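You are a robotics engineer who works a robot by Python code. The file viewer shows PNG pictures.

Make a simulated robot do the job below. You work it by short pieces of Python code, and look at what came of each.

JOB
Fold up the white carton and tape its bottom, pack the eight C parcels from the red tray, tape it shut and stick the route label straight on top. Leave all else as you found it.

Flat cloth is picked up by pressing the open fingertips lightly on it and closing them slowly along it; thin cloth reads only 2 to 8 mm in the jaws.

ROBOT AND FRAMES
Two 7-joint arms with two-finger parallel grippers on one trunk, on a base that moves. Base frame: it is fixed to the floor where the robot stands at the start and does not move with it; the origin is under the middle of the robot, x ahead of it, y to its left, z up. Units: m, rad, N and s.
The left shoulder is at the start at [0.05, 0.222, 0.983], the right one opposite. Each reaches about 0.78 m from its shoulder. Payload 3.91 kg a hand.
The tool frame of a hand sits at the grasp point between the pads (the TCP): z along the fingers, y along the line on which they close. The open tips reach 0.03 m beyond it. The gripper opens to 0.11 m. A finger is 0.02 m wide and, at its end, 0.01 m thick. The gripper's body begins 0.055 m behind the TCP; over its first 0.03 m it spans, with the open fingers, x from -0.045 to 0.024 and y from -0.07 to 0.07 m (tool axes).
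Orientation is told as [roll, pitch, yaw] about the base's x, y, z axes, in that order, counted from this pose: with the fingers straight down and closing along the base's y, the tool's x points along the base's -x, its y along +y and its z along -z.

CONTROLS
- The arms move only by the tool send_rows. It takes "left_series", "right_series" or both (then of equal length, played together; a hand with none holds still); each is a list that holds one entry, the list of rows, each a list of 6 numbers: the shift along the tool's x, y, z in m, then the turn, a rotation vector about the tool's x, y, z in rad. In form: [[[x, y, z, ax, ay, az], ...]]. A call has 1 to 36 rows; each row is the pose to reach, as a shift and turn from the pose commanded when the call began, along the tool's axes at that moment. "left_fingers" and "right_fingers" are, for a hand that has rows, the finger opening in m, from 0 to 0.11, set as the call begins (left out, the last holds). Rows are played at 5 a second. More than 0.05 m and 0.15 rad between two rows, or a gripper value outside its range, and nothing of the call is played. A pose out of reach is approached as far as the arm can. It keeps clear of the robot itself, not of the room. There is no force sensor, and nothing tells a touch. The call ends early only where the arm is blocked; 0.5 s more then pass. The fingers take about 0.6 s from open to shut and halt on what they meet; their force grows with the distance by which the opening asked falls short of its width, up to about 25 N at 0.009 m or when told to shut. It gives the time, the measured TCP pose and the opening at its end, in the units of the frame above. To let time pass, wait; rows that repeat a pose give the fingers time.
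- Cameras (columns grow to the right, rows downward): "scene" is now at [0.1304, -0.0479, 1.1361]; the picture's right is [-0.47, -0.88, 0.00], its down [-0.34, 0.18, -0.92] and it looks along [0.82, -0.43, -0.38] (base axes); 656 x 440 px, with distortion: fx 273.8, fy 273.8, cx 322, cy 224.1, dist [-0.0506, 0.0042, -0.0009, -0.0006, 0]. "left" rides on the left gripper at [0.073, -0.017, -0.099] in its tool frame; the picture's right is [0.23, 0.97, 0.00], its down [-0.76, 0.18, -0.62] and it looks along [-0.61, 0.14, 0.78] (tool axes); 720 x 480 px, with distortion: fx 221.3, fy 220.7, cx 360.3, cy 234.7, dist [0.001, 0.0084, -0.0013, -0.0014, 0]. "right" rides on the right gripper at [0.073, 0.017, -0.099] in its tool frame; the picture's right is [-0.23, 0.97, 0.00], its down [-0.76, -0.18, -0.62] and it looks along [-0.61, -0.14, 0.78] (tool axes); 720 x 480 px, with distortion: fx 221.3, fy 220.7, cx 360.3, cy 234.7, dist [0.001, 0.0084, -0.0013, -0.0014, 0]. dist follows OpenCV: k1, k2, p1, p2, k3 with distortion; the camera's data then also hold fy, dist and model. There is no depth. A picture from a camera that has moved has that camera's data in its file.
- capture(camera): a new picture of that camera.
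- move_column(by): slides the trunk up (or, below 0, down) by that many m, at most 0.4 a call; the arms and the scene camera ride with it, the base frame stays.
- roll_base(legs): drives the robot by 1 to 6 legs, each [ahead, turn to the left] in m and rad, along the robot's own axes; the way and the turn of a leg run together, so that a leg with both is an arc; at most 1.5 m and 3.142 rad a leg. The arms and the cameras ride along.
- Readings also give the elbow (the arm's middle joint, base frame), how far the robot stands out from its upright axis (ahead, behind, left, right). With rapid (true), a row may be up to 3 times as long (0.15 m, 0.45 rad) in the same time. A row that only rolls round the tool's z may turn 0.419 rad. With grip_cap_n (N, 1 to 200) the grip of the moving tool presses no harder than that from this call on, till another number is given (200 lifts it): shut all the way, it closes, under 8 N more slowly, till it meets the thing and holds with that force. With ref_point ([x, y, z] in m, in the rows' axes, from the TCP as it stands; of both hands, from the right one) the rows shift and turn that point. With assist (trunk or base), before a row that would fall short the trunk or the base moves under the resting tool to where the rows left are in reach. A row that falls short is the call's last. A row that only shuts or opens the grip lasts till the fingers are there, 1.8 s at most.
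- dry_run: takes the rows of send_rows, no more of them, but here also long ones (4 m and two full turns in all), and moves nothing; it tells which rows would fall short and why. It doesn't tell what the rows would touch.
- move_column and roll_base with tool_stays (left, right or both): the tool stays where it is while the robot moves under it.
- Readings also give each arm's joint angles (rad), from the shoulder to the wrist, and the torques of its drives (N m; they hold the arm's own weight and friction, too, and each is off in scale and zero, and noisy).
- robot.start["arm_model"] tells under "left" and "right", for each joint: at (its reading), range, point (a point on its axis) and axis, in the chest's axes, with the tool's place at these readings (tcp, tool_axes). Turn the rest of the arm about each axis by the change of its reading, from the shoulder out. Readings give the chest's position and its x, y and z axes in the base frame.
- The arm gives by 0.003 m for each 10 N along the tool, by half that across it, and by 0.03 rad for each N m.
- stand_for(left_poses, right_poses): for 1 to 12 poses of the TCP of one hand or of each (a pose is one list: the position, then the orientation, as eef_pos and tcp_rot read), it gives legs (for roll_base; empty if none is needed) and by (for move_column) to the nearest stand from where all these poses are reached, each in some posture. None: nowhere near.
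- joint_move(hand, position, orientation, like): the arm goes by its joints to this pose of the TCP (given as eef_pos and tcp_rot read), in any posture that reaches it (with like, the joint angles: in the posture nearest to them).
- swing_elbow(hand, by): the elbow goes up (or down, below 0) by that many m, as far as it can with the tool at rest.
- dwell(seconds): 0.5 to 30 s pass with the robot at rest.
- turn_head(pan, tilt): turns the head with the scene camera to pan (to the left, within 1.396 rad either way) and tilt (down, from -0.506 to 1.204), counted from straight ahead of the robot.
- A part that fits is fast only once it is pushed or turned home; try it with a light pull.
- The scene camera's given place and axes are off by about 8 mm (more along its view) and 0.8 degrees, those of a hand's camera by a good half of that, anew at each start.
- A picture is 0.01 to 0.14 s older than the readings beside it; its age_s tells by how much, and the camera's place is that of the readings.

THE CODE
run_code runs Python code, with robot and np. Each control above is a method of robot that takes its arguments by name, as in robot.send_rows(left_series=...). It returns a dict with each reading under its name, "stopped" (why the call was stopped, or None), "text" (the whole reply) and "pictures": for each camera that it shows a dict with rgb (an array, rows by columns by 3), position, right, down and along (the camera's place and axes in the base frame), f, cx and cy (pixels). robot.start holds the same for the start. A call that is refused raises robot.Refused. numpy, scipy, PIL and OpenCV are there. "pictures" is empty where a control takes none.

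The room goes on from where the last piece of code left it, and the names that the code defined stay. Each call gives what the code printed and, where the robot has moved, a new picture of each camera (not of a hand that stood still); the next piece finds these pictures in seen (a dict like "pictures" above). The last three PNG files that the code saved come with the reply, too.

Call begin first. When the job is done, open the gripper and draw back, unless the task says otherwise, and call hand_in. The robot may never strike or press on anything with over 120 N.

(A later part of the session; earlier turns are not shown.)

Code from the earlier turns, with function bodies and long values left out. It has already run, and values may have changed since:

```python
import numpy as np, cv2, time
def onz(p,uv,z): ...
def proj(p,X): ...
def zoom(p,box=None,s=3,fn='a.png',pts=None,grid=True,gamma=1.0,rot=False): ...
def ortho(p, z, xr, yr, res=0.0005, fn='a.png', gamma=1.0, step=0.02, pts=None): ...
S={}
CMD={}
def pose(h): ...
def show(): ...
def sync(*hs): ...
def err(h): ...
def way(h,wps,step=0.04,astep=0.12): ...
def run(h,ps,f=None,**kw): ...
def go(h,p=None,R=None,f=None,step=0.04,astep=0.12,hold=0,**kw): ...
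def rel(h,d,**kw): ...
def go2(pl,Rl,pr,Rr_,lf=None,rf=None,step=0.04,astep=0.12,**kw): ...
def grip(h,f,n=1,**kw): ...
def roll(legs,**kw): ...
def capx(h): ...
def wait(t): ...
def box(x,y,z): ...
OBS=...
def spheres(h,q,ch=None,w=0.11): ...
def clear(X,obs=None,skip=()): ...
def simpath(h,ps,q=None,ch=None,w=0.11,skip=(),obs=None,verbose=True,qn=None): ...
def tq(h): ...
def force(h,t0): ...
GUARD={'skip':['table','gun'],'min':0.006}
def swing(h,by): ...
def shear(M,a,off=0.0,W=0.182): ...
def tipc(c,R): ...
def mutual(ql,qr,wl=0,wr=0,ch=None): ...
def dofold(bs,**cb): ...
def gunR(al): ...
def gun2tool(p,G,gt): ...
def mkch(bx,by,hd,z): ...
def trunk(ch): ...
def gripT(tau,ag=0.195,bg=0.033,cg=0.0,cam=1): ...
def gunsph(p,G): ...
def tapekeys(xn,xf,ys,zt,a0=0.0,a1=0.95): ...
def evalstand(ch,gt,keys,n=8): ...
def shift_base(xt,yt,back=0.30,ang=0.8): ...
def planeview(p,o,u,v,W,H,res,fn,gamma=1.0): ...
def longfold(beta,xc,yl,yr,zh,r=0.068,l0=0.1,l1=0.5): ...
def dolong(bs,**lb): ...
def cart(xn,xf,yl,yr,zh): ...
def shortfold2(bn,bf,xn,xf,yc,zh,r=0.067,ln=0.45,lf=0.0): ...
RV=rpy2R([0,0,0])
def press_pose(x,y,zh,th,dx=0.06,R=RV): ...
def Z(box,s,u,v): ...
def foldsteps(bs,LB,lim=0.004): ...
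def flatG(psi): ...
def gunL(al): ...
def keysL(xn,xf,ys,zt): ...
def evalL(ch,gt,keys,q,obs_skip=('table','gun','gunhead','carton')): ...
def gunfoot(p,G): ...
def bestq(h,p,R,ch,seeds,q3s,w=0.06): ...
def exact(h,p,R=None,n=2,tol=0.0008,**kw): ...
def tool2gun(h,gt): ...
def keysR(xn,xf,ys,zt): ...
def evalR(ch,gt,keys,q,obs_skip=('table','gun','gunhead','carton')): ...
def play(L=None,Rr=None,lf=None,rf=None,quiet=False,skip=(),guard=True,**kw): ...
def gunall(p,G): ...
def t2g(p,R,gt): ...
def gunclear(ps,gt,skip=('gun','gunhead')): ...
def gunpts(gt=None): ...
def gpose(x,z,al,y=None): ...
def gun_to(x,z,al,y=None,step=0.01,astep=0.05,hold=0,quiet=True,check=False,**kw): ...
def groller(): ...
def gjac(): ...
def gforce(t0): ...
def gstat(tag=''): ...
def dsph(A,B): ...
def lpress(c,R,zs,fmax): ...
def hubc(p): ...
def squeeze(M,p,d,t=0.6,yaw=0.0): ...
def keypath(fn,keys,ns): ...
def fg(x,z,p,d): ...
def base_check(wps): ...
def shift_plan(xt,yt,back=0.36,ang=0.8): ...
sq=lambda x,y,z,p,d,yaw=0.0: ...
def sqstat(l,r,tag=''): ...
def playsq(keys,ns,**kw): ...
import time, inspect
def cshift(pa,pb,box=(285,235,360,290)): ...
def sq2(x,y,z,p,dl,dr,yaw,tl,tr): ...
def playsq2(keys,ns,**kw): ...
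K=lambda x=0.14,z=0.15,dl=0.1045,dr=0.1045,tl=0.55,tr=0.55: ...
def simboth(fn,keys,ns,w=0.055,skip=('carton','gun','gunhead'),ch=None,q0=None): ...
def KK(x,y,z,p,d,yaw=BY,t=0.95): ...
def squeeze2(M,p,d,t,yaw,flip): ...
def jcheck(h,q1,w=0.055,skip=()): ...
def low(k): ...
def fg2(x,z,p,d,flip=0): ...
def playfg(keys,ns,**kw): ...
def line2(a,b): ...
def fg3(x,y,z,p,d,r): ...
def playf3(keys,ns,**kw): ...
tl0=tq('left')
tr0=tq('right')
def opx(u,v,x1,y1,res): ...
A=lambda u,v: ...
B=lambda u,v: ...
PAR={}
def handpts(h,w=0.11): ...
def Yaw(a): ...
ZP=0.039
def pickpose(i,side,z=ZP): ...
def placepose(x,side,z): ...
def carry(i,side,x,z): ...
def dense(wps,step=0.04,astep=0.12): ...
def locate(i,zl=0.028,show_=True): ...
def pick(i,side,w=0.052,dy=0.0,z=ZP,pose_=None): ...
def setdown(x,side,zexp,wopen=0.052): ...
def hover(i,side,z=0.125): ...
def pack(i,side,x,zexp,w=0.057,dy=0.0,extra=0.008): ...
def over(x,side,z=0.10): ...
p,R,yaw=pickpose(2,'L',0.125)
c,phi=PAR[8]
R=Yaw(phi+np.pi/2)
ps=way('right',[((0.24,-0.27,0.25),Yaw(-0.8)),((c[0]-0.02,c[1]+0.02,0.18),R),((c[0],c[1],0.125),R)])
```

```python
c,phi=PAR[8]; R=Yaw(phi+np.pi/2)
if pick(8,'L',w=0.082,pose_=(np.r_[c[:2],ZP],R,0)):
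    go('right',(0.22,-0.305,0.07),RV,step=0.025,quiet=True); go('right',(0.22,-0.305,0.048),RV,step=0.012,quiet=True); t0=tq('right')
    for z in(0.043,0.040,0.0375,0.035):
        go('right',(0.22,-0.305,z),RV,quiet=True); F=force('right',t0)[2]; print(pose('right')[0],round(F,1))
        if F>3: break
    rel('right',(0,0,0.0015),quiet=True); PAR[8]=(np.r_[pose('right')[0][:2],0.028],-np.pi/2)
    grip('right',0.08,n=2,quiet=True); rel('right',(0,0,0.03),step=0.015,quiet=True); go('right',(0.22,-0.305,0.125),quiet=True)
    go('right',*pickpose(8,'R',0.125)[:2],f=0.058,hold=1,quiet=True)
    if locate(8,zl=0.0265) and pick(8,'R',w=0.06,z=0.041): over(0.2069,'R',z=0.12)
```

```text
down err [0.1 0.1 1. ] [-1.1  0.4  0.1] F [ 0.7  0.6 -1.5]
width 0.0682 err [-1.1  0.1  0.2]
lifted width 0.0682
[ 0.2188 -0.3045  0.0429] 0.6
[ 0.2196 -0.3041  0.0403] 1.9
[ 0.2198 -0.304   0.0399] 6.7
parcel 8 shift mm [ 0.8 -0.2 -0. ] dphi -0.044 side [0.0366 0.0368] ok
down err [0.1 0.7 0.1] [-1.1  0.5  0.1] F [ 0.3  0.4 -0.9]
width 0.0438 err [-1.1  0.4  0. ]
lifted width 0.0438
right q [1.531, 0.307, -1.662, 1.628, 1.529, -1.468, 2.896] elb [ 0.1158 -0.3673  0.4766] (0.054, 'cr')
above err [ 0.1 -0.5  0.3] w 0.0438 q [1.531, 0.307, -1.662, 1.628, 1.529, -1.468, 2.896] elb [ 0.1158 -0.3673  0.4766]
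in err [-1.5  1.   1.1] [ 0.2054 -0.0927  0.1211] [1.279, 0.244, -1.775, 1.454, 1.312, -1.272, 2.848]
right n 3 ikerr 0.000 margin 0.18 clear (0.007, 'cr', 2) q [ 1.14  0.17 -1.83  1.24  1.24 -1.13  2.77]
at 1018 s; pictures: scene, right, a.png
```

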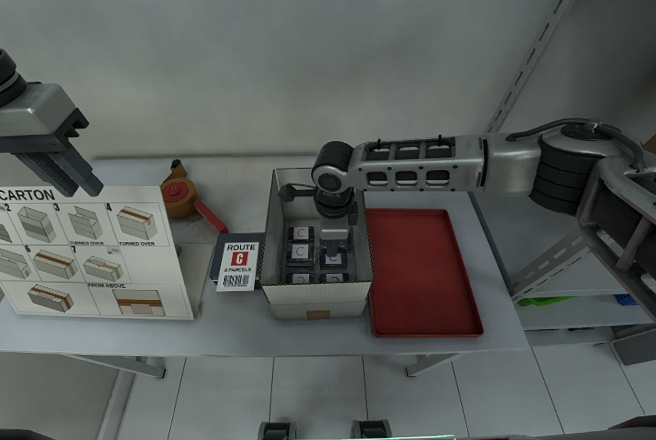

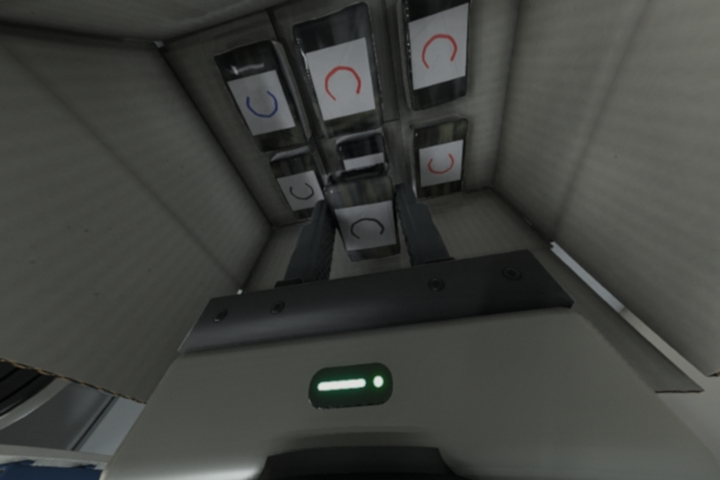

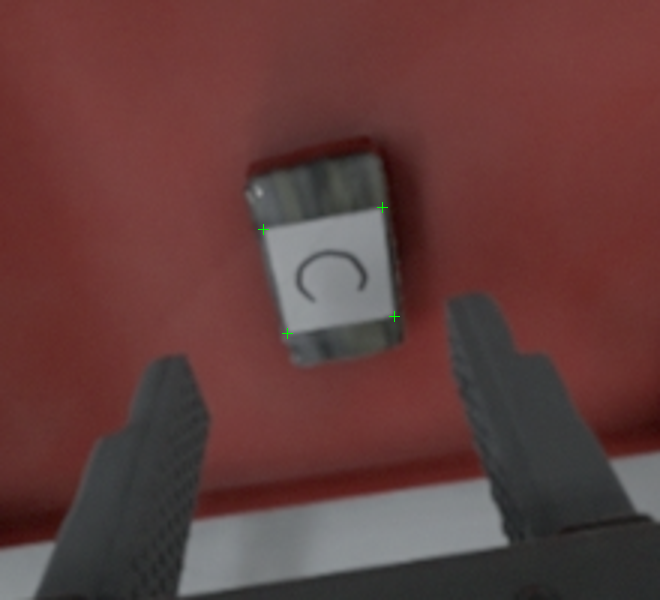

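```python
setdown(0.2069,'R',0.064,wopen=0.051)
swing('right',-0.06)
go('right',(0.2,-0.075,0.27),RV,f=0.11,quiet=True,hold=1,grip_cap_n=200); p=capx('right'); CC=[p]
ortho(p,0.035,(0.05,0.36),(-0.18,0.06),res=0.0003,fn='a.png',gamma=0.6); show()
```

```text
touch [(np.float64(0.0694), np.float64(1.9), np.float64(0.4)), (np.float64(0.0685), np.float64(4.5), np.float64(2.5))] [ 0.2061 -0.094   0.0685]
right q [1.299, 0.3, -1.396, 1.627, 1.316, -1.674, 2.861] elb [ 0.1085 -0.3678  0.4147] (0.05, 'cr')
left [0.1381 0.2394 0.3704] [-0.002  0.    -0.008] w 0.0249 q [1.367, 1.265, -1.089, 2.082, 1.66, -1.847, 0.808] elb [-0.064   0.4279  0.4806]
right [ 0.1988 -0.0741  0.2712] [0.002 0.001 0.   ] w 0.11 q [1.393, 0.25, -1.452, 1.616, 1.401, -1.649, 1.347] elb [ 0.1169 -0.3504  0.4416]
base [-0.2201 -0.0727 -0.004 ] chest [-0.2224 -0.0734  0.4904] travel [-0.483, -0.001] t 1028.5
at 1028 s; pictures: scene, right, b.png, a.png
```

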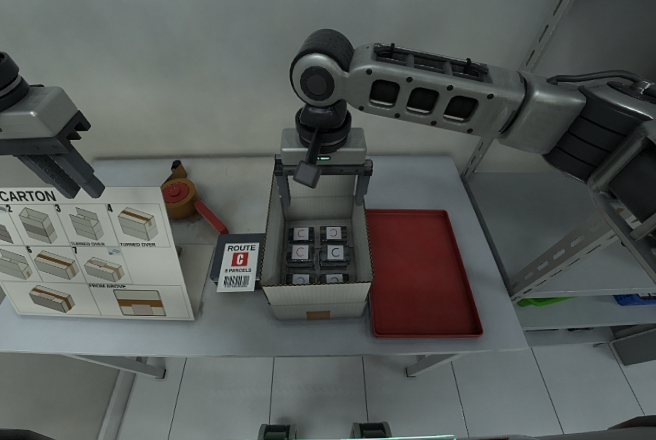

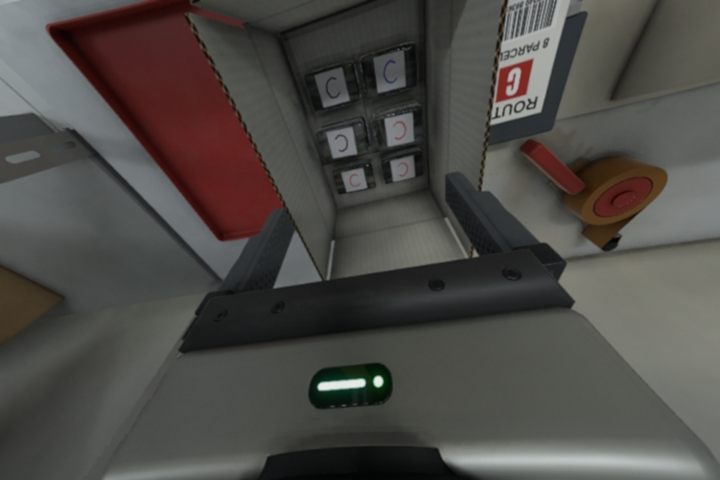

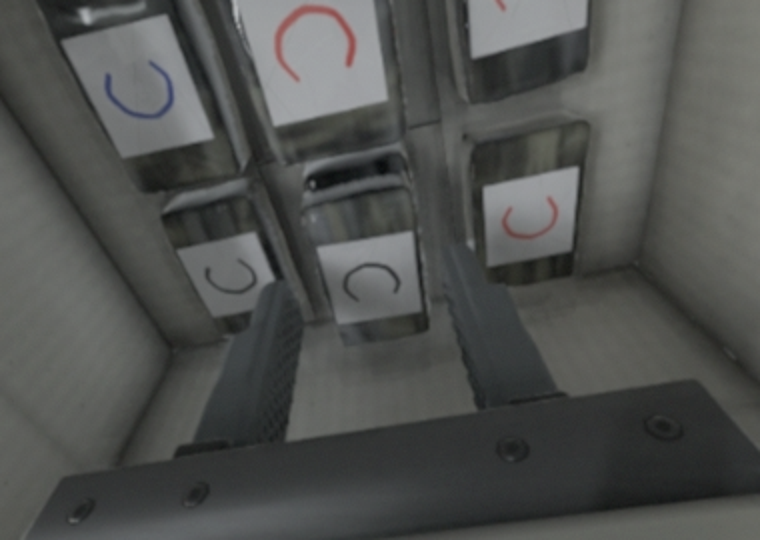

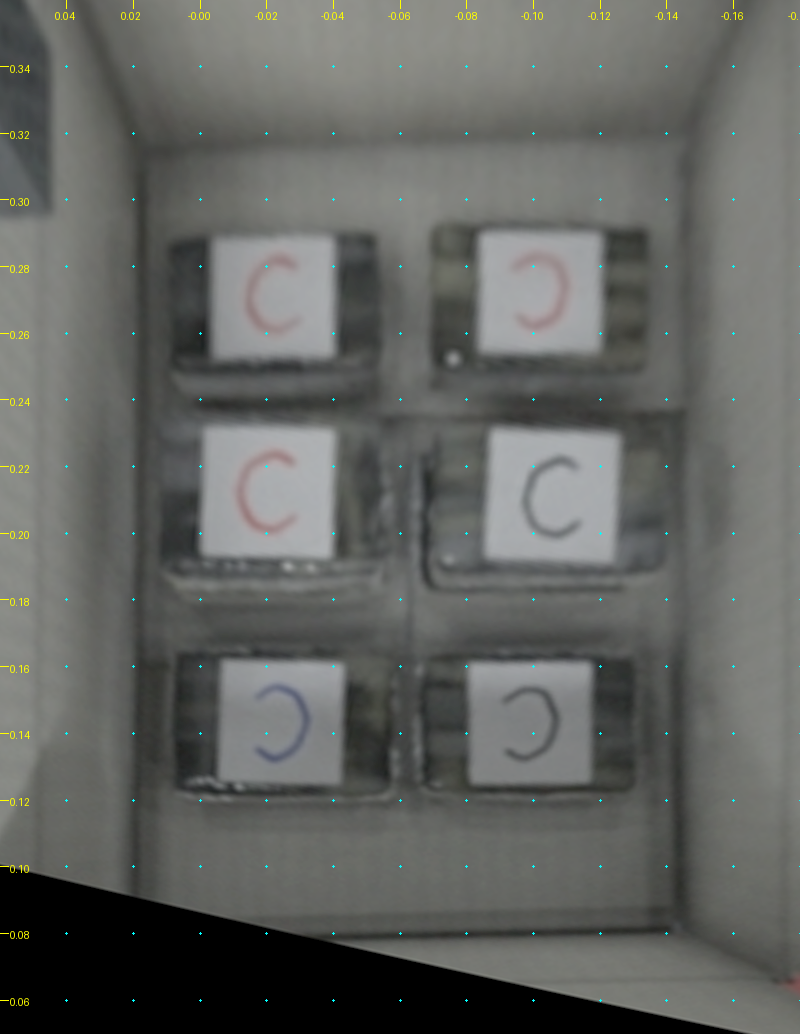

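```python
XN,XF,YC,ZH=0.0752,0.3335,-0.062,0.100
def sfold(beta,r=0.066,up=0.0):
    s,c=np.sin(beta),np.cos(beta); dx=r*s-0.0135*c; dz=r*c+0.0135*s+up
    return tipc([XF-dx,YC+0.01,ZH+dz],Yaw(np.pi-1e-3)),tipc([XN+dx,YC-0.01,ZH+dz],RV)
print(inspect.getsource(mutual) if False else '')
q0={'right':np.array(S['right_joint angles'])}
for sgn in(1,-1):
    P=dense([CMD['left'],((0.2,0.16,0.34),Yaw(sgn*np.pi/2)),((0.3,0.08,0.3),Yaw(sgn*(np.pi-1e-3))),sfold(-0.25,up=0.08)[0],sfold(-0.25)[0]])
    qs,me,mm,wo=simpath('left',P,w=0.0,skip=['gun','gunhead']); 
    if me<0.003 and mm>0.05: q0['left']=qs[-1]; SG=sgn
P=dense([CMD['right'],sfold(-0.25,up=0.08)[1],sfold(-0.25)[1]]); q0['right']=simpath('right',P,w=0.0)[0][-1]
o=simboth(sfold,[(-0.25,),(2.3,)],[20],w=0.0,skip=('cn','cf','gun','gunhead'),q0=q0)
for i in range(0,21,4):
    A_=spheres('left',o['left'][i],w=0); B_=spheres('right',o['right'][i],w=0)
    print(i,'mutual %.3f'%(np.linalg.norm(A_[:,None,:3]-B_[None,:,:3],axis=2)-A_[:,None,3]-B_[None,:,3]).min(),np.round(o['left'][i],2),np.round(o['right'][i],2))
```

```text
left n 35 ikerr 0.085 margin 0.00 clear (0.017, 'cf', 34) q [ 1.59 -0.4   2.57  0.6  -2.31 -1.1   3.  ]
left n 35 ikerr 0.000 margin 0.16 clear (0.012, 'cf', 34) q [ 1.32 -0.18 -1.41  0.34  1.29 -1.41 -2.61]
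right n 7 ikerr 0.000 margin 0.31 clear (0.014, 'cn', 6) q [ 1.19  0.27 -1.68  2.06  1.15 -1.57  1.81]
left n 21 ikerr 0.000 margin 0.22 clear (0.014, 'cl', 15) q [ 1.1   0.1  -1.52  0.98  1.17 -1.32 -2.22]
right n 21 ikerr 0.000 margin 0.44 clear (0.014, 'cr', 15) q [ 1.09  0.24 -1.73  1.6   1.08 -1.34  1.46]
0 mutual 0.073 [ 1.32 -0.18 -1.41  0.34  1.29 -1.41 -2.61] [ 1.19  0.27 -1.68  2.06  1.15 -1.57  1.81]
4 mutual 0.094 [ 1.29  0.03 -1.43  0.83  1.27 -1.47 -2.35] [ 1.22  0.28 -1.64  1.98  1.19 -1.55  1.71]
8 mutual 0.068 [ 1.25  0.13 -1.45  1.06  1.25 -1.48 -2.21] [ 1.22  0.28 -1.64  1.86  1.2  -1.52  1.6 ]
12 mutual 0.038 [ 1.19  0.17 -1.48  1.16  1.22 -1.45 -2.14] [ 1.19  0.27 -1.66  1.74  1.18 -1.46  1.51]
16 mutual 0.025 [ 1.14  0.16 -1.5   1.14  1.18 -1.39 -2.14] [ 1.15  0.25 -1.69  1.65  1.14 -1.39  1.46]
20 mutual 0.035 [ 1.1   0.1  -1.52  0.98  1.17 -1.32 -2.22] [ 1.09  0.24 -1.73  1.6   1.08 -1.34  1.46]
at 1028 s; pictures: none, as the robot has not moved
```

```python
go('right',(0.06,-0.10,0.29),RV,f=0.0,quiet=True)
go('left',(0.16,0.2,0.36),Yaw(-np.pi/2),f=0.0,quiet=True)
roll([[0.04,0]]); wait(.5); sync()
a=sfold(-0.25,up=0.09)
run('left',way('left',[((0.28,0.10,0.31),Yaw(-np.pi+0.4)),a[0]]),quiet=True)
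go('right',*a[1],quiet=True); show()
pl_=capx('left'); pr_=capx('right')
Wp=np.array([[XN,y,z] for y in(-0.146,0.022) for z in(0.10,0.194)]+[[XF,y,z] for y in(-0.146,0.022) for z in(0.10,0.194)])
zoom(pl_,(100,0,620,300),2.4,'a.png',pts=proj(pl_,Wp),gamma=0.7); zoom(pr_,(100,0,620,300),2.4,'b.png',pts=proj(pr_,Wp),gamma=0.7)
```

```text
base [-0.1856 -0.0723 -0.002 ]
left [ 0.3634 -0.0508  0.2693] [0.003 0.001 3.14 ] w 0.0 q [1.401, 0.098, -1.358, 0.995, 1.323, -1.637, -2.269] elb [0.1653 0.1583 0.4451]
right [ 0.0448 -0.0742  0.2713] [ 0.004 -0.003  0.004] w 0.0001 q [1.325, 0.202, -1.513, 2.258, 1.386, -1.726, 2.03] elb [ 0.1549 -0.339   0.4202]
base [-0.1854 -0.0723 -0.002 ] chest [-0.1815 -0.0741  0.4912] travel [-0.483, -0.001] t 1039.7
at 1040 s; pictures: scene, right, left, a.png, b.png
```

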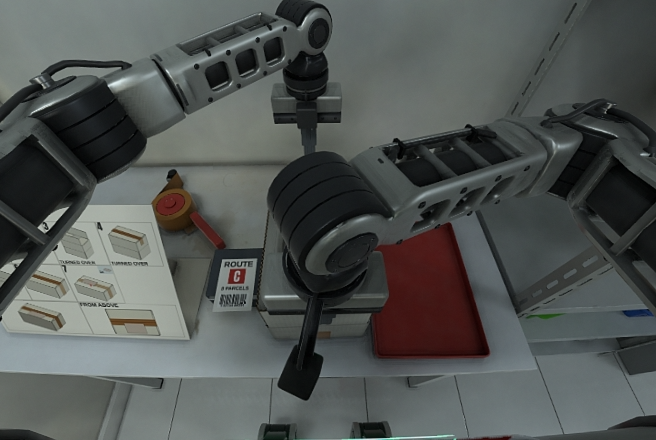

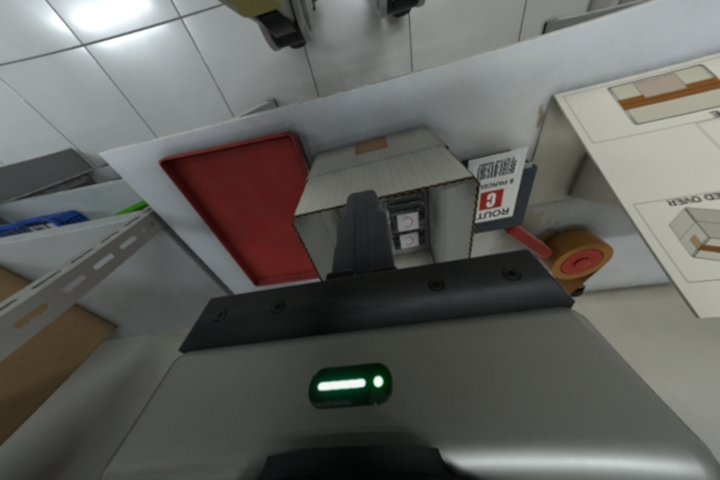

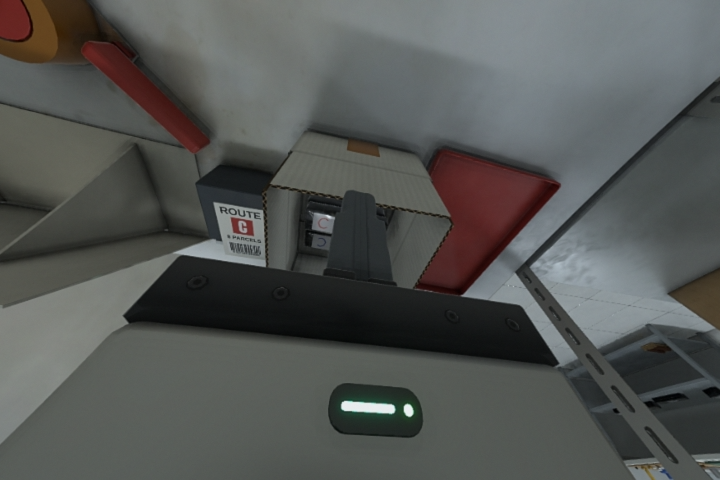

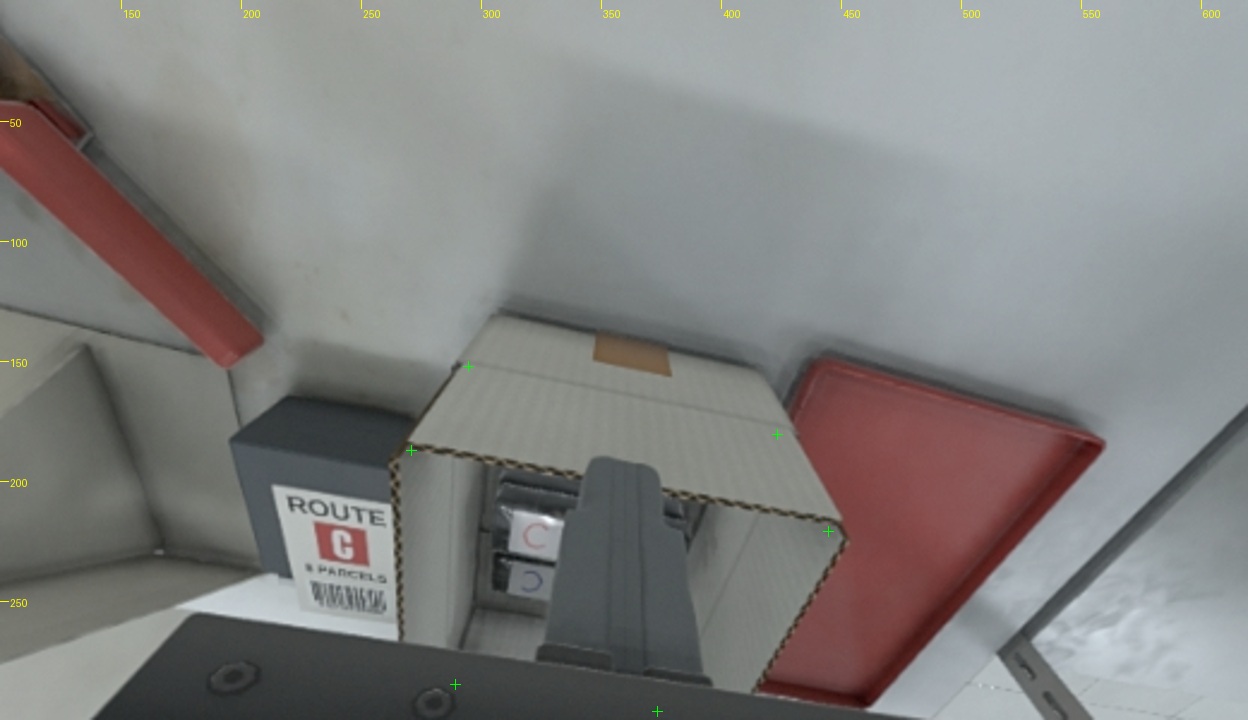

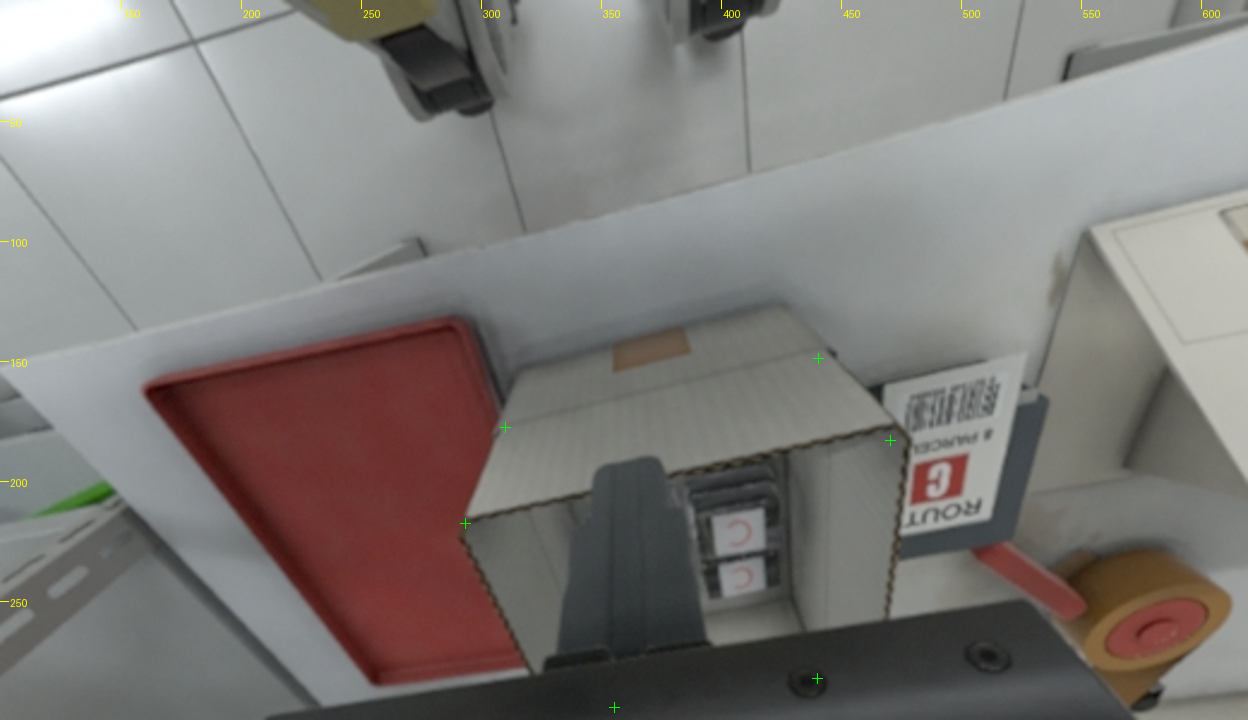

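```python
ZH=0.0985
SKF=('cn','cf')
def sstep(b,lim=0.007,**kw):
    P=sfold(b,**kw); ok=go2(*P[0],*P[1],step=0.008,quiet=True,skip=SKF)
    el,er=err('left')[0],err('right')[0]
    print('b %.2f'%b,'L',np.round(el*1000,1),np.round(force('left',tl0),1),'R',np.round(er*1000,1),np.round(force('right',tr0),1))
    return ok and max(np.linalg.norm(el),np.linalg.norm(er))<lim
P=sfold(-0.25); go2(*P[0],*P[1],step=0.025,quiet=True,skip=SKF)
P=sfold(-0.12); go2(*P[0],*P[1],step=0.008,quiet=True,skip=SKF); tl0=tq('left'); tr0=tq('right')
for b in(0.0,0.1,0.2,0.35,0.5,0.7):
    if not sstep(b): break
```

```text
b 0.00 L [ 1.6  0.9 -0.1] [ 1.3 -0.5 -0.5] R [ 0.8 -0.3  0.3] [-1.3 -0.7  1.9]
b 0.10 L [ 1.8  0.3 -0.1] [ 3.2 -0.7  0.1] R [-1.1 -1.1  0.5] [-4.2 -0.3  1.6]
b 0.20 L [2.8 1.2 0. ] [ 3.7 -0.   1. ] R [-0.7 -0.6  0.7] [-6.  -0.6  1.2]
b 0.35 L [2.4 2.3 0.9] [ 5.1 -0.2  2.5] R [-1.1  1.4  1.4] [-6.   0.1  1.2]
b 0.50 L [3.8 0.7 1.9] [5.1 0.7 3. ] R [-0.9  0.2  2.1] [-6.   0.3  2.5]
b 0.70 L [2.6 1.1 2.1] [3.6 0.1 3.1] R [-0.6 -0.9  2.3] [-4.6  0.1  3. ]
at 1046 s; pictures: scene, right, left
```

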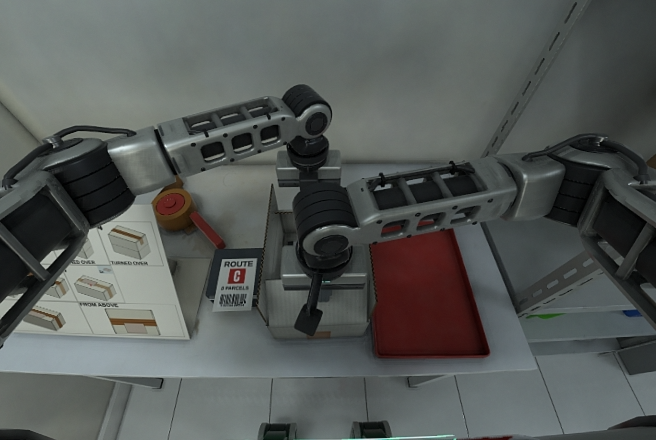

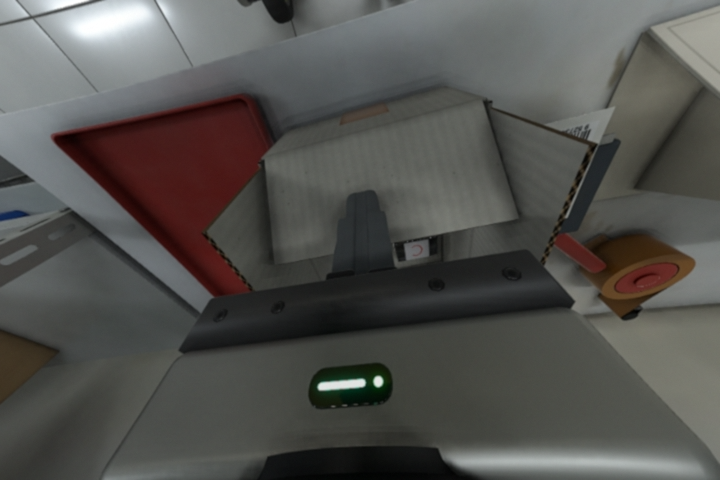

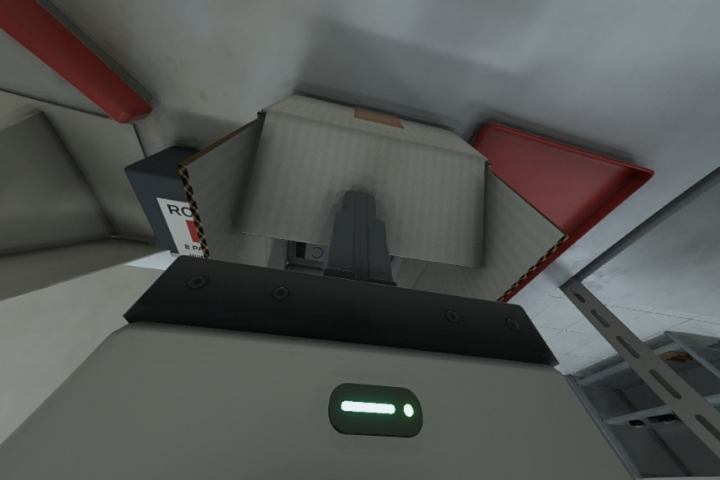

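```python
for b in(0.9,1.1,1.3,1.5,1.7,1.85,2.0,2.1,2.2):
    if not sstep(b): break
print(pose('left')[0],pose('right')[0])
```

```text
b 0.90 L [3.8 1.  0.8] [ 5.6 -0.8  3.2] R [ 0.3 -1.5  1.6] [-6.2 -0.5  1.2]
b 1.10 L [1.3 0.4 1.4] [ 5.3 -0.6  2.1] R [-0.2  0.1  2.4] [-4.9 -1.1  1.9]
b 1.30 L [ 3.3 -0.2  1.3] [3.7 0.1 3. ] R [0.  0.2 2.2] [-4.5 -1.4  2.9]
b 1.50 L [2.3 0.3 0.5] [ 3.9 -0.3  4.4] R [-0.7  0.8  2.1] [-3.1 -0.8  0.9]
b 1.70 L [1.7 0.  1.4] [2.9 1.4 5.6] R [ 0.2 -0.5  2.7] [-3.7 -1.4  2.3]
b 1.85 L [ 2.5 -0.1  1.1] [2.4 0.5 6. ] R [0.3 0.7 2.6] [-2.7 -0.9  3.5]
b 2.00 L [ 0.3 -0.2  2.3] [2.4 1.1 5.7] R [ 0.5 -0.2  2.8] [-1.3  1.1  2.8]
b 2.10 L [ 2.1 -0.5  2.8] [1.7 2.1 5.5] R [2.2 0.5 1.9] [-1.3 -2.1  4.9]
b 2.20 L [0.6 0.6 2.9] [1.3 1.3 6.4] R [1.  0.1 2.1] [-1.3 -0.9  4.2]
[ 0.2728 -0.0514  0.0925] [ 0.1375 -0.0719  0.0917]
at 1053 s; pictures: scene, right, left
```

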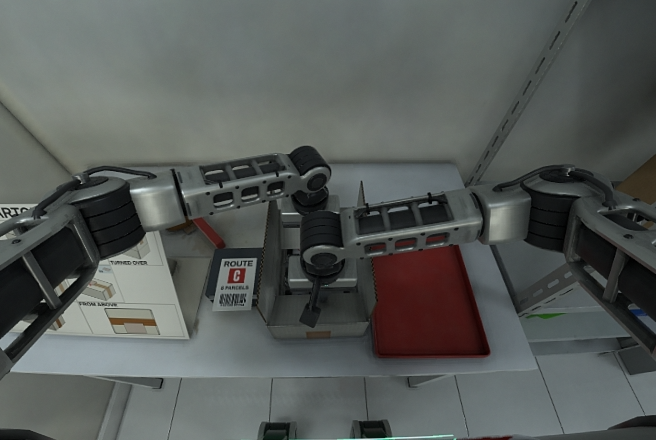

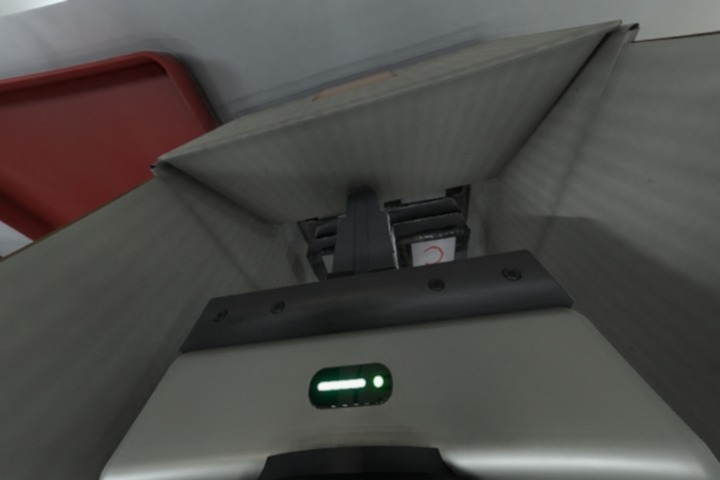

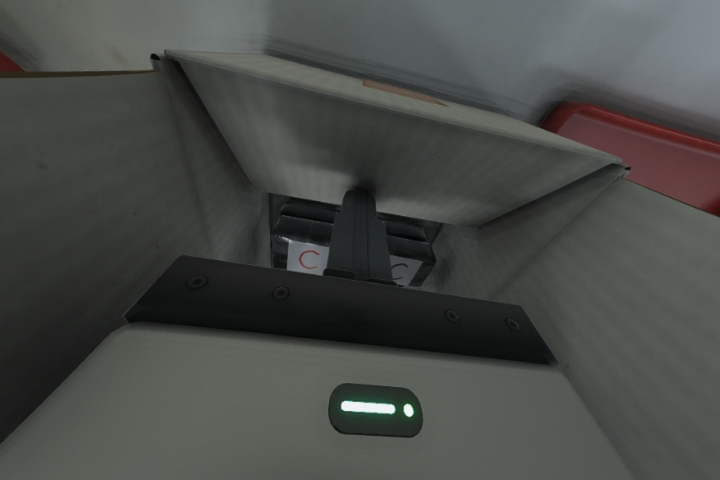

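```python
sstep(2.28); wait(8.0)
for b in(2.1,1.9,1.75,1.6,1.45,1.3):
    sstep(b)
pl_=capx('left'); pr_=capx('right')
def flap_pts(x0,sg,th): return np.array([[x0+sg*0.09*np.sin(t),y,ZH+0.09*np.cos(t)] for t in th for y in(-0.12,0.0)])
zoom(pl_,(100,0,620,300),2.4,'a.png',pts=proj(pl_,flap_pts(XF,-1,(1.4,1.57,1.74))),gamma=0.7); zoom(pr_,(100,0,620,300),2.4,'b.png',pts=proj(pr_,flap_pts(XN,1,(1.4,1.57,1.74))),gamma=0.7)
```

```text
b 2.28 L [-0.1 -0.3  2.9] [1.2 2.1 6.6] R [2.3 0.  2. ] [ 0.7 -0.9  3.5]
b 2.10 L [ 1.1 -0.1  1.4] [ 0.5 -0.2  0.6] R [ 1.5 -0.2  3.2] [-0.  -0.1 -1.5]
b 1.90 L [1.6 1.  0.8] [2.1 0.3 1.2] R [0.2 0.8 1.4] [-2.7 -0.3  0. ]
b 1.75 L [ 1.6  1.4 -0. ] [ 2.3 -0.3 -0.1] R [1.1 0.8 1. ] [-1.6  0.5 -1.8]
b 1.60 L [ 0.7  2.1 -0.6] [ 2.7  0.6 -1.2] R [-0.8  0.6  1.9] [-1.5  0.3 -1.9]
b 1.45 L [1.  0.6 0.3] [0.5 0.4 0.6] R [ 1.5 -0.1  2.1] [-2.  -0.6 -0.3]
b 1.30 L [0.9 1.5 0.7] [1.5 0.7 1.2] R [ 0.4 -0.1  1.2] [-1.6 -0.8 -1. ]
at 1067 s; pictures: scene, right, left, a.png, b.png
```

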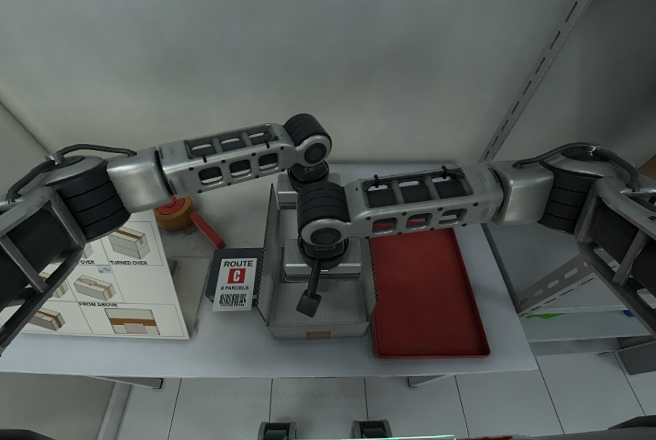

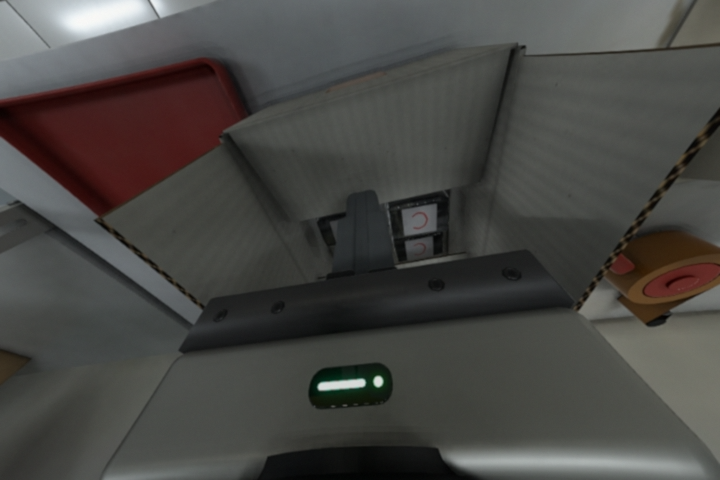

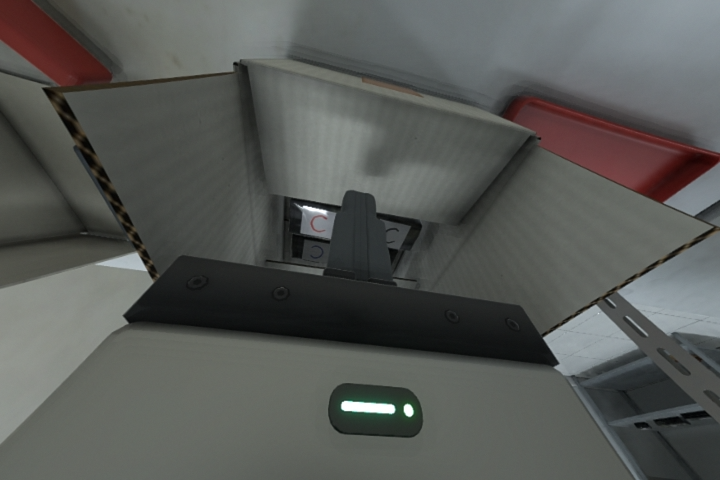

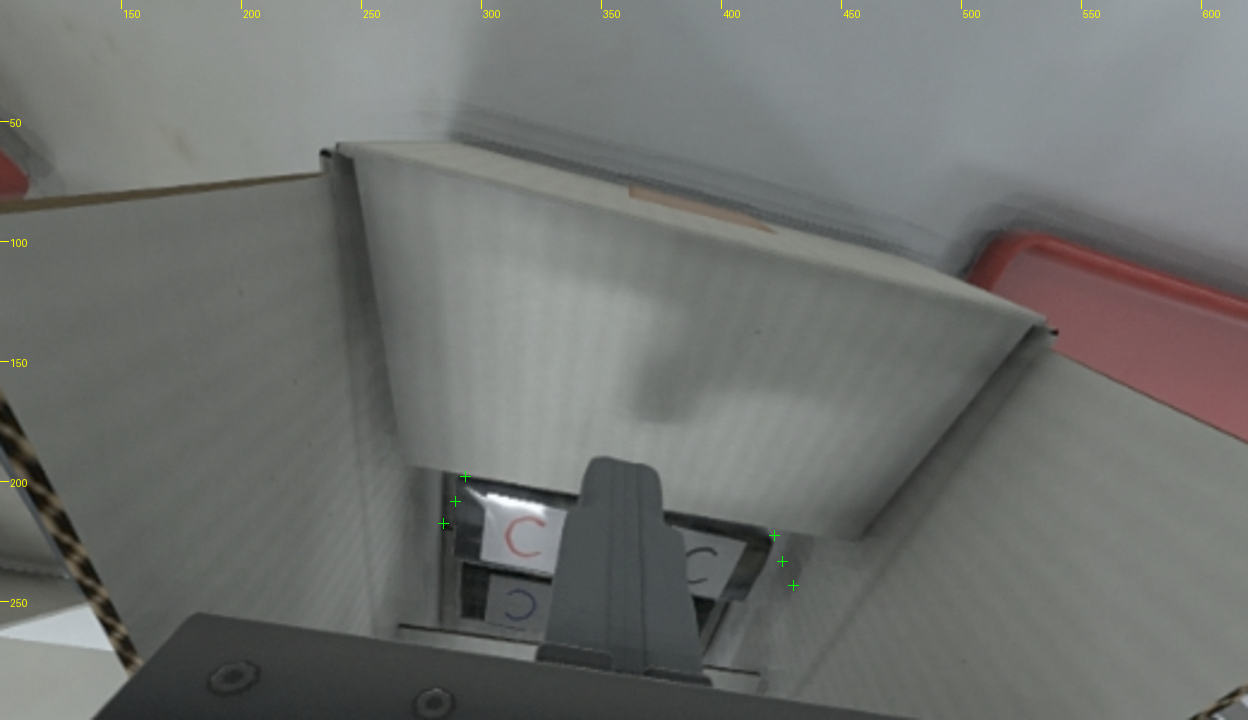

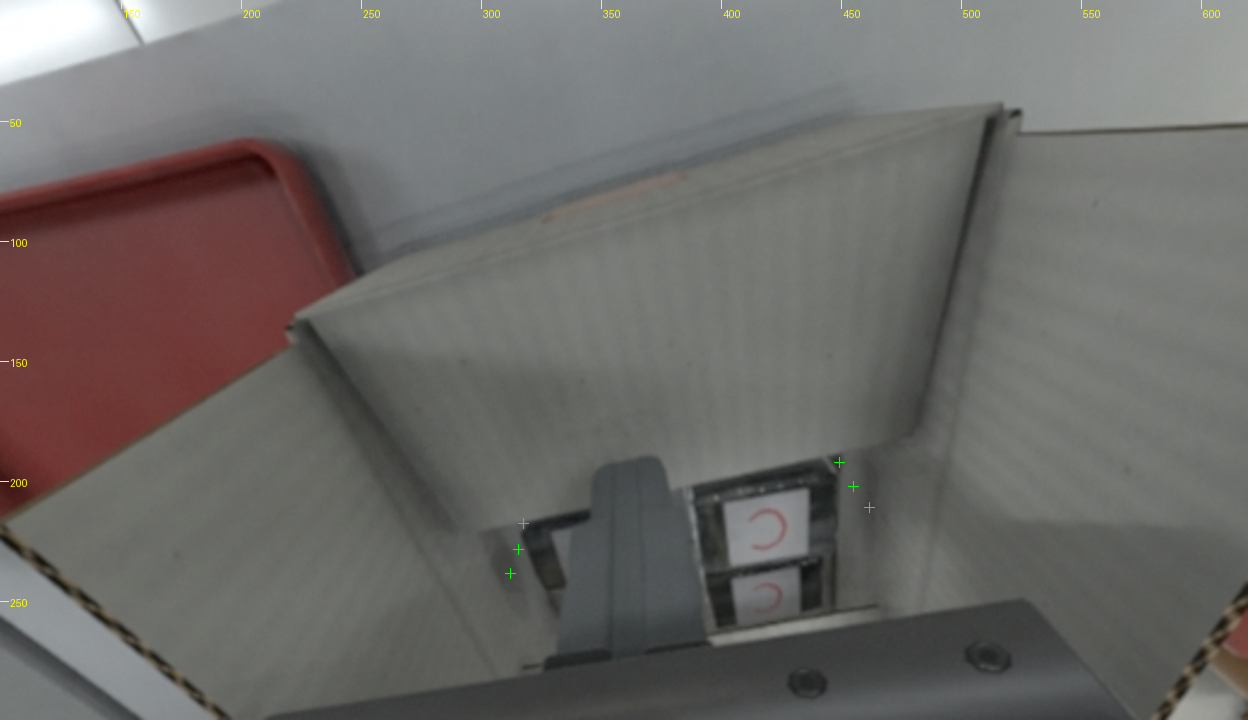

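```python
bx_=(100,0,620,300)
for n,p,uv in(('FL',pl_,(323,152)),('FR',pl_,(1056,333)),('NL',pr_,(1020,113)),('NR',pr_,(287,330)),('FL wall',pl_,(338,143)),('FR wall',pl_,(1044,318)),('NL wall',pr_,(1002,103)),('NR wall',pr_,(298,314))):
    print(n,onz(p,Z(bx_,2.4,*uv),0.101))
P=sfold(1.3,up=0.13); go2(*P[0],*P[1],step=0.03,quiet=True,skip=SKF)
LB=dict(xc=0.205,yl=0.0285,yr=-0.1525,zh=0.1025)
a=longfold(-0.3,**LB); upv=np.array([0,0,0.09])
Lp=way('left',[((0.27,0.03,0.27),Yaw(-np.pi+0.5)),(a[0][0]+upv,a[0][1])]); Rp=way('right',[((0.15,-0.15,0.27),Yaw(0.5)),(a[1][0]+upv,a[1][1])])
play(Lp,Rp,quiet=True); show()
fl=lambda b:longfold(b,**LB)
q0={}
for i,h in enumerate(('left','right')): q0[h]=simpath(h,way(h,[a[i]]),w=0.0,skip=['gun','gunhead'])[0][-1]
o=simboth(fl,[(-0.3,),(1.57,)],[15],w=0.0,skip=('cl','cr','cn','cf','gun','gunhead'),q0=q0)
for i in range(0,16,3):
    A_=spheres('left',o['left'][i],w=0); B_=spheres('right',o['right'][i],w=0)
    print(i,'mutual %.3f'%(np.linalg.norm(A_[:,None,:3]-B_[None,:,:3],axis=2)-A_[:,None,3]-B_[None,:,3]).min(),np.round(o['left'][i],2),np.round(o['right'][i],2))
```

```text
FL [0.3327 0.0308 0.101 ]
FR [ 0.3363 -0.1601  0.101 ]
NL [0.0742 0.0308 0.101 ]
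NR [ 0.0782 -0.1545  0.101 ]
FL wall [0.3352 0.0273 0.101 ]
FR wall [ 0.3389 -0.1541  0.101 ]
NL wall [0.0716 0.0266 0.101 ]
NR wall [ 0.0752 -0.1492  0.101 ]
Traceback (most recent call last):
  File "code243", line 8, in <module>
    play(Lp,Rp,quiet=True); show()
    ~~~~^^^^^^^^^^^^^^^^^^
  File "code131", line 7, in play
    if worst[0]<GUARD['min'] or me>GUARD.get('ik',0.012): raise RuntimeError('guard %s %s ikerr %.3f'%(h,worst,me))
                                                          ^^^^^^^^^^^^^^^^^^^^^^^^^^^^^^^^^^^^^^^^^^^^^^^^^^^^^^^^^
RuntimeError: guard right (-0.005, 'shelf', 13) ikerr 0.000
at 1068 s; pictures: scene, right, left
```

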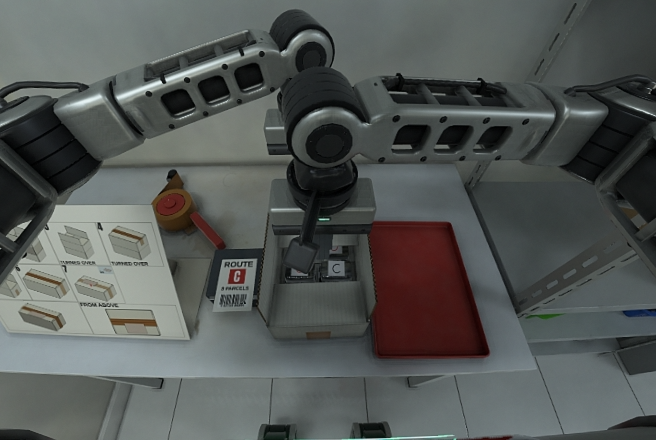

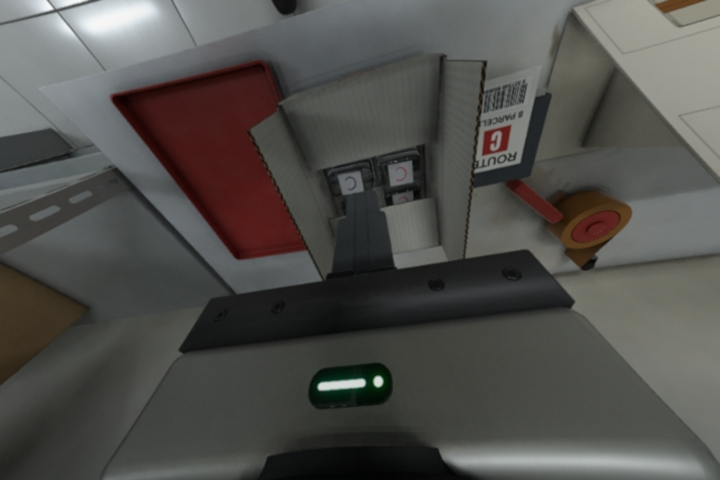

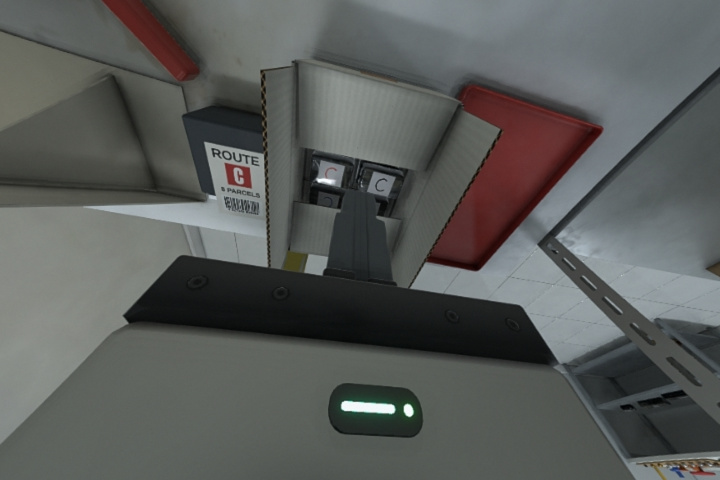

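```python
roll([[-0.085,0]]); wait(.5); sync()
LB=dict(xc=0.205,yl=0.0288,yr=-0.1545,zh=0.1025)
a=longfold(-0.3,**LB)
Lp=way('left',[((0.22,0.03,0.27),Yaw(-np.pi+0.6)),(a[0][0]+upv,a[0][1])]); Rp=way('right',[((0.10,-0.17,0.27),Yaw(0.6)),(a[1][0]+upv,a[1][1])])
play(Lp,Rp,quiet=True); show()
fl=lambda b:longfold(b,**LB)
q0={}
for i,h in enumerate(('left','right')): q0[h]=simpath(h,way(h,[a[i]]),w=0.0,skip=['gun','gunhead'])[0][-1]
o=simboth(fl,[(-0.3,),(1.57,)],[15],w=0.0,skip=('cl','cr','cn','cf','gun','gunhead'),q0=q0)
for i in range(0,16,3):
    A_=spheres('left',o['left'][i],w=0); B_=spheres('right',o['right'][i],w=0)
    print(i,'mutual %.3f'%(np.linalg.norm(A_[:,None,:3]-B_[None,:,:3],axis=2)-A_[:,None,3]-B_[None,:,3]).min(),np.round(o['left'][i],2),np.round(o['right'][i],2))
```

```text
base [-0.2649 -0.0711  0.    ]
left [0.2058 0.0622 0.2757] [ 0.003 -0.103 -1.572] w 0.0 q [1.222, 0.602, -1.175, 1.642, 1.351, -1.691, -0.606] elb [0.0286 0.3014 0.4117]
right [ 0.2067 -0.1908  0.274 ] [-0.004 -0.102  1.57 ] w 0.0001 q [1.422, 0.588, -1.459, 1.621, 1.497, -1.517, -0.548] elb [ 0.0396 -0.4445  0.4535]
base [-0.2653 -0.0712  0.    ] chest [-0.2666 -0.074   0.4915] travel [-0.485, -0.003] t 1073.9
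left n 3 ikerr 0.000 margin 0.38 clear (0.019, 'cl', 1) q [ 1.07  0.59 -1.25  1.57  1.22 -1.51 -0.66]
right n 3 ikerr 0.000 margin 0.54 clear (0.02, 'cr', 1) q [ 1.27  0.56 -1.54  1.54  1.38 -1.35 -0.58]
left n 16 ikerr 0.000 margin 0.48 clear (0.035, 'card', 0) q [ 0.88  0.46 -1.16  1.41  1.32 -1.17 -0.81]
right n 16 ikerr 0.000 margin 0.64 clear (0.062, 'shelf', 0) q [ 1.06  0.44 -1.43  1.38  1.47 -1.01 -0.75]
0 mutual 0.172 [ 1.07  0.59 -1.25  1.57  1.22 -1.51 -0.66] [ 1.27  0.56 -1.54  1.54  1.38 -1.35 -0.58]
3 mutual 0.127 [ 1.09  0.54 -1.25  1.56  1.23 -1.52 -0.63] [ 1.28  0.5  -1.53  1.53  1.38 -1.36 -0.55]
6 mutual 0.096 [ 1.05  0.52 -1.22  1.55  1.26 -1.45 -0.64] [ 1.24  0.49 -1.49  1.52  1.41 -1.28 -0.56]
9 mutual 0.069 [ 1.    0.5  -1.19  1.52  1.28 -1.35 -0.67] [ 1.19  0.47 -1.47  1.49  1.43 -1.19 -0.6 ]
12 mutual 0.042 [ 0.93  0.48 -1.17  1.48  1.31 -1.25 -0.74] [ 1.12  0.46 -1.44  1.44  1.45 -1.08 -0.67]
15 mutual 0.023 [ 0.88  0.46 -1.16  1.41  1.32 -1.17 -0.81] [ 1.06  0.44 -1.43  1.38  1.47 -1.01 -0.75]
at 1074 s; pictures: scene, right, left
```

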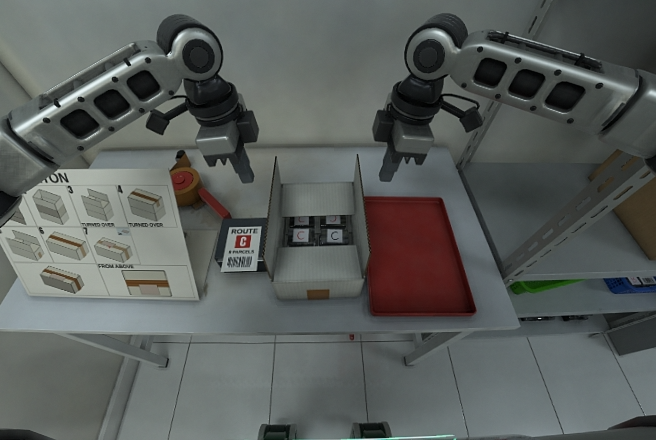

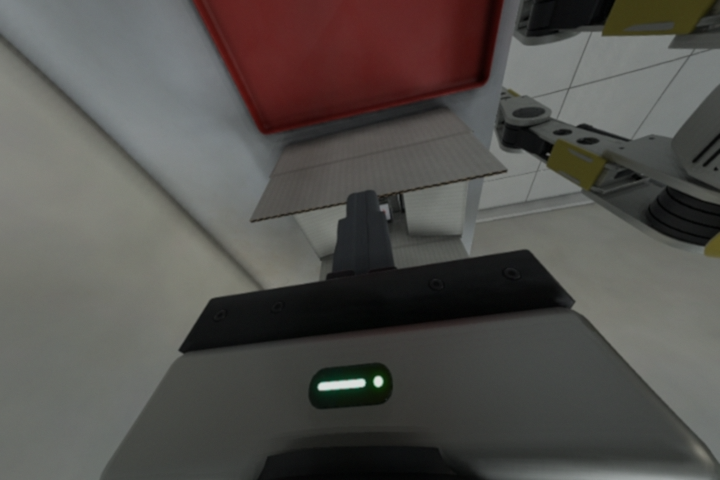

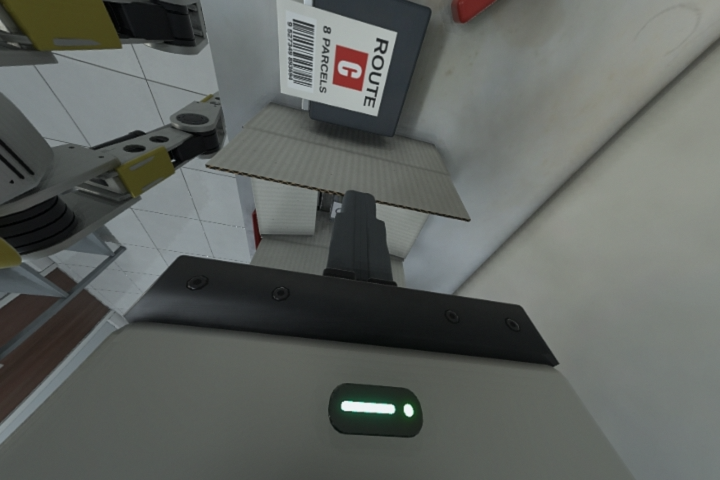

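```python
for k in('cn','cf','cl','cr'): OBS.pop(k,None)
OBS['carton']=box((0.071,0.34),(-0.157,0.032),(0,0.099)); OBS['tray']=box((0.025,0.36),(-0.42,-0.18),(0,0.02))
P=longfold(-0.3,**LB); go2(*P[0],*P[1],step=0.025,quiet=True)
P=longfold(-0.12,**LB); go2(*P[0],*P[1],step=0.008,quiet=True); tl0=tq('left'); tr0=tq('right')
foldsteps([0.0,0.1,0.2,0.35,0.5,0.7,0.9,1.1],LB,lim=0.0075)
```

```text
b 0.00 L [ 0.1 -1.2  2.6] [-0.3  0.1  0.4] R [ 2.  -2.6  2.3] [ 0.7 -0.2 -0.9]
b 0.10 L [ 0.2 -1.7  2.9] [-0.4  4.1  2.3] R [ 0.7 -2.5 -0.2] [ 1.6 -1.6 -0.9]
b 0.20 L [2.2 0.7 2.9] [0.1 4.1 1.9] R [ 1.5 -4.1  1.2] [ 1.1 -4.3  0.3]
b 0.35 L [1.4 0.1 3.4] [-1.9  6.9  3.5] R [ 2.6 -3.4  3.4] [ 0.3 -6.   1.8]
b 0.50 L [1.4 2.1 3.5] [-0.3  7.   4.7] R [ 2.2 -2.9  3.1] [ 1.  -5.9  2.9]
b 0.70 L [0.7 2.9 2.7] [-1.3  6.4  2.7] R [ 2.1 -2.8  2.2] [-0.2 -7.4  1.9]
b 0.90 L [0.8 0.3 3.7] [1.2 5.6 2.8] R [ 1.2 -4.3  3.6] [ 2.1 -4.9  1.3]
b 1.10 L [1.  0.5 3.6] [0.1 6.1 4.7] R [ 1.9 -3.   2.8] [-0.2 -5.6  2.6]
at 1082 s; pictures: scene, right, left
```

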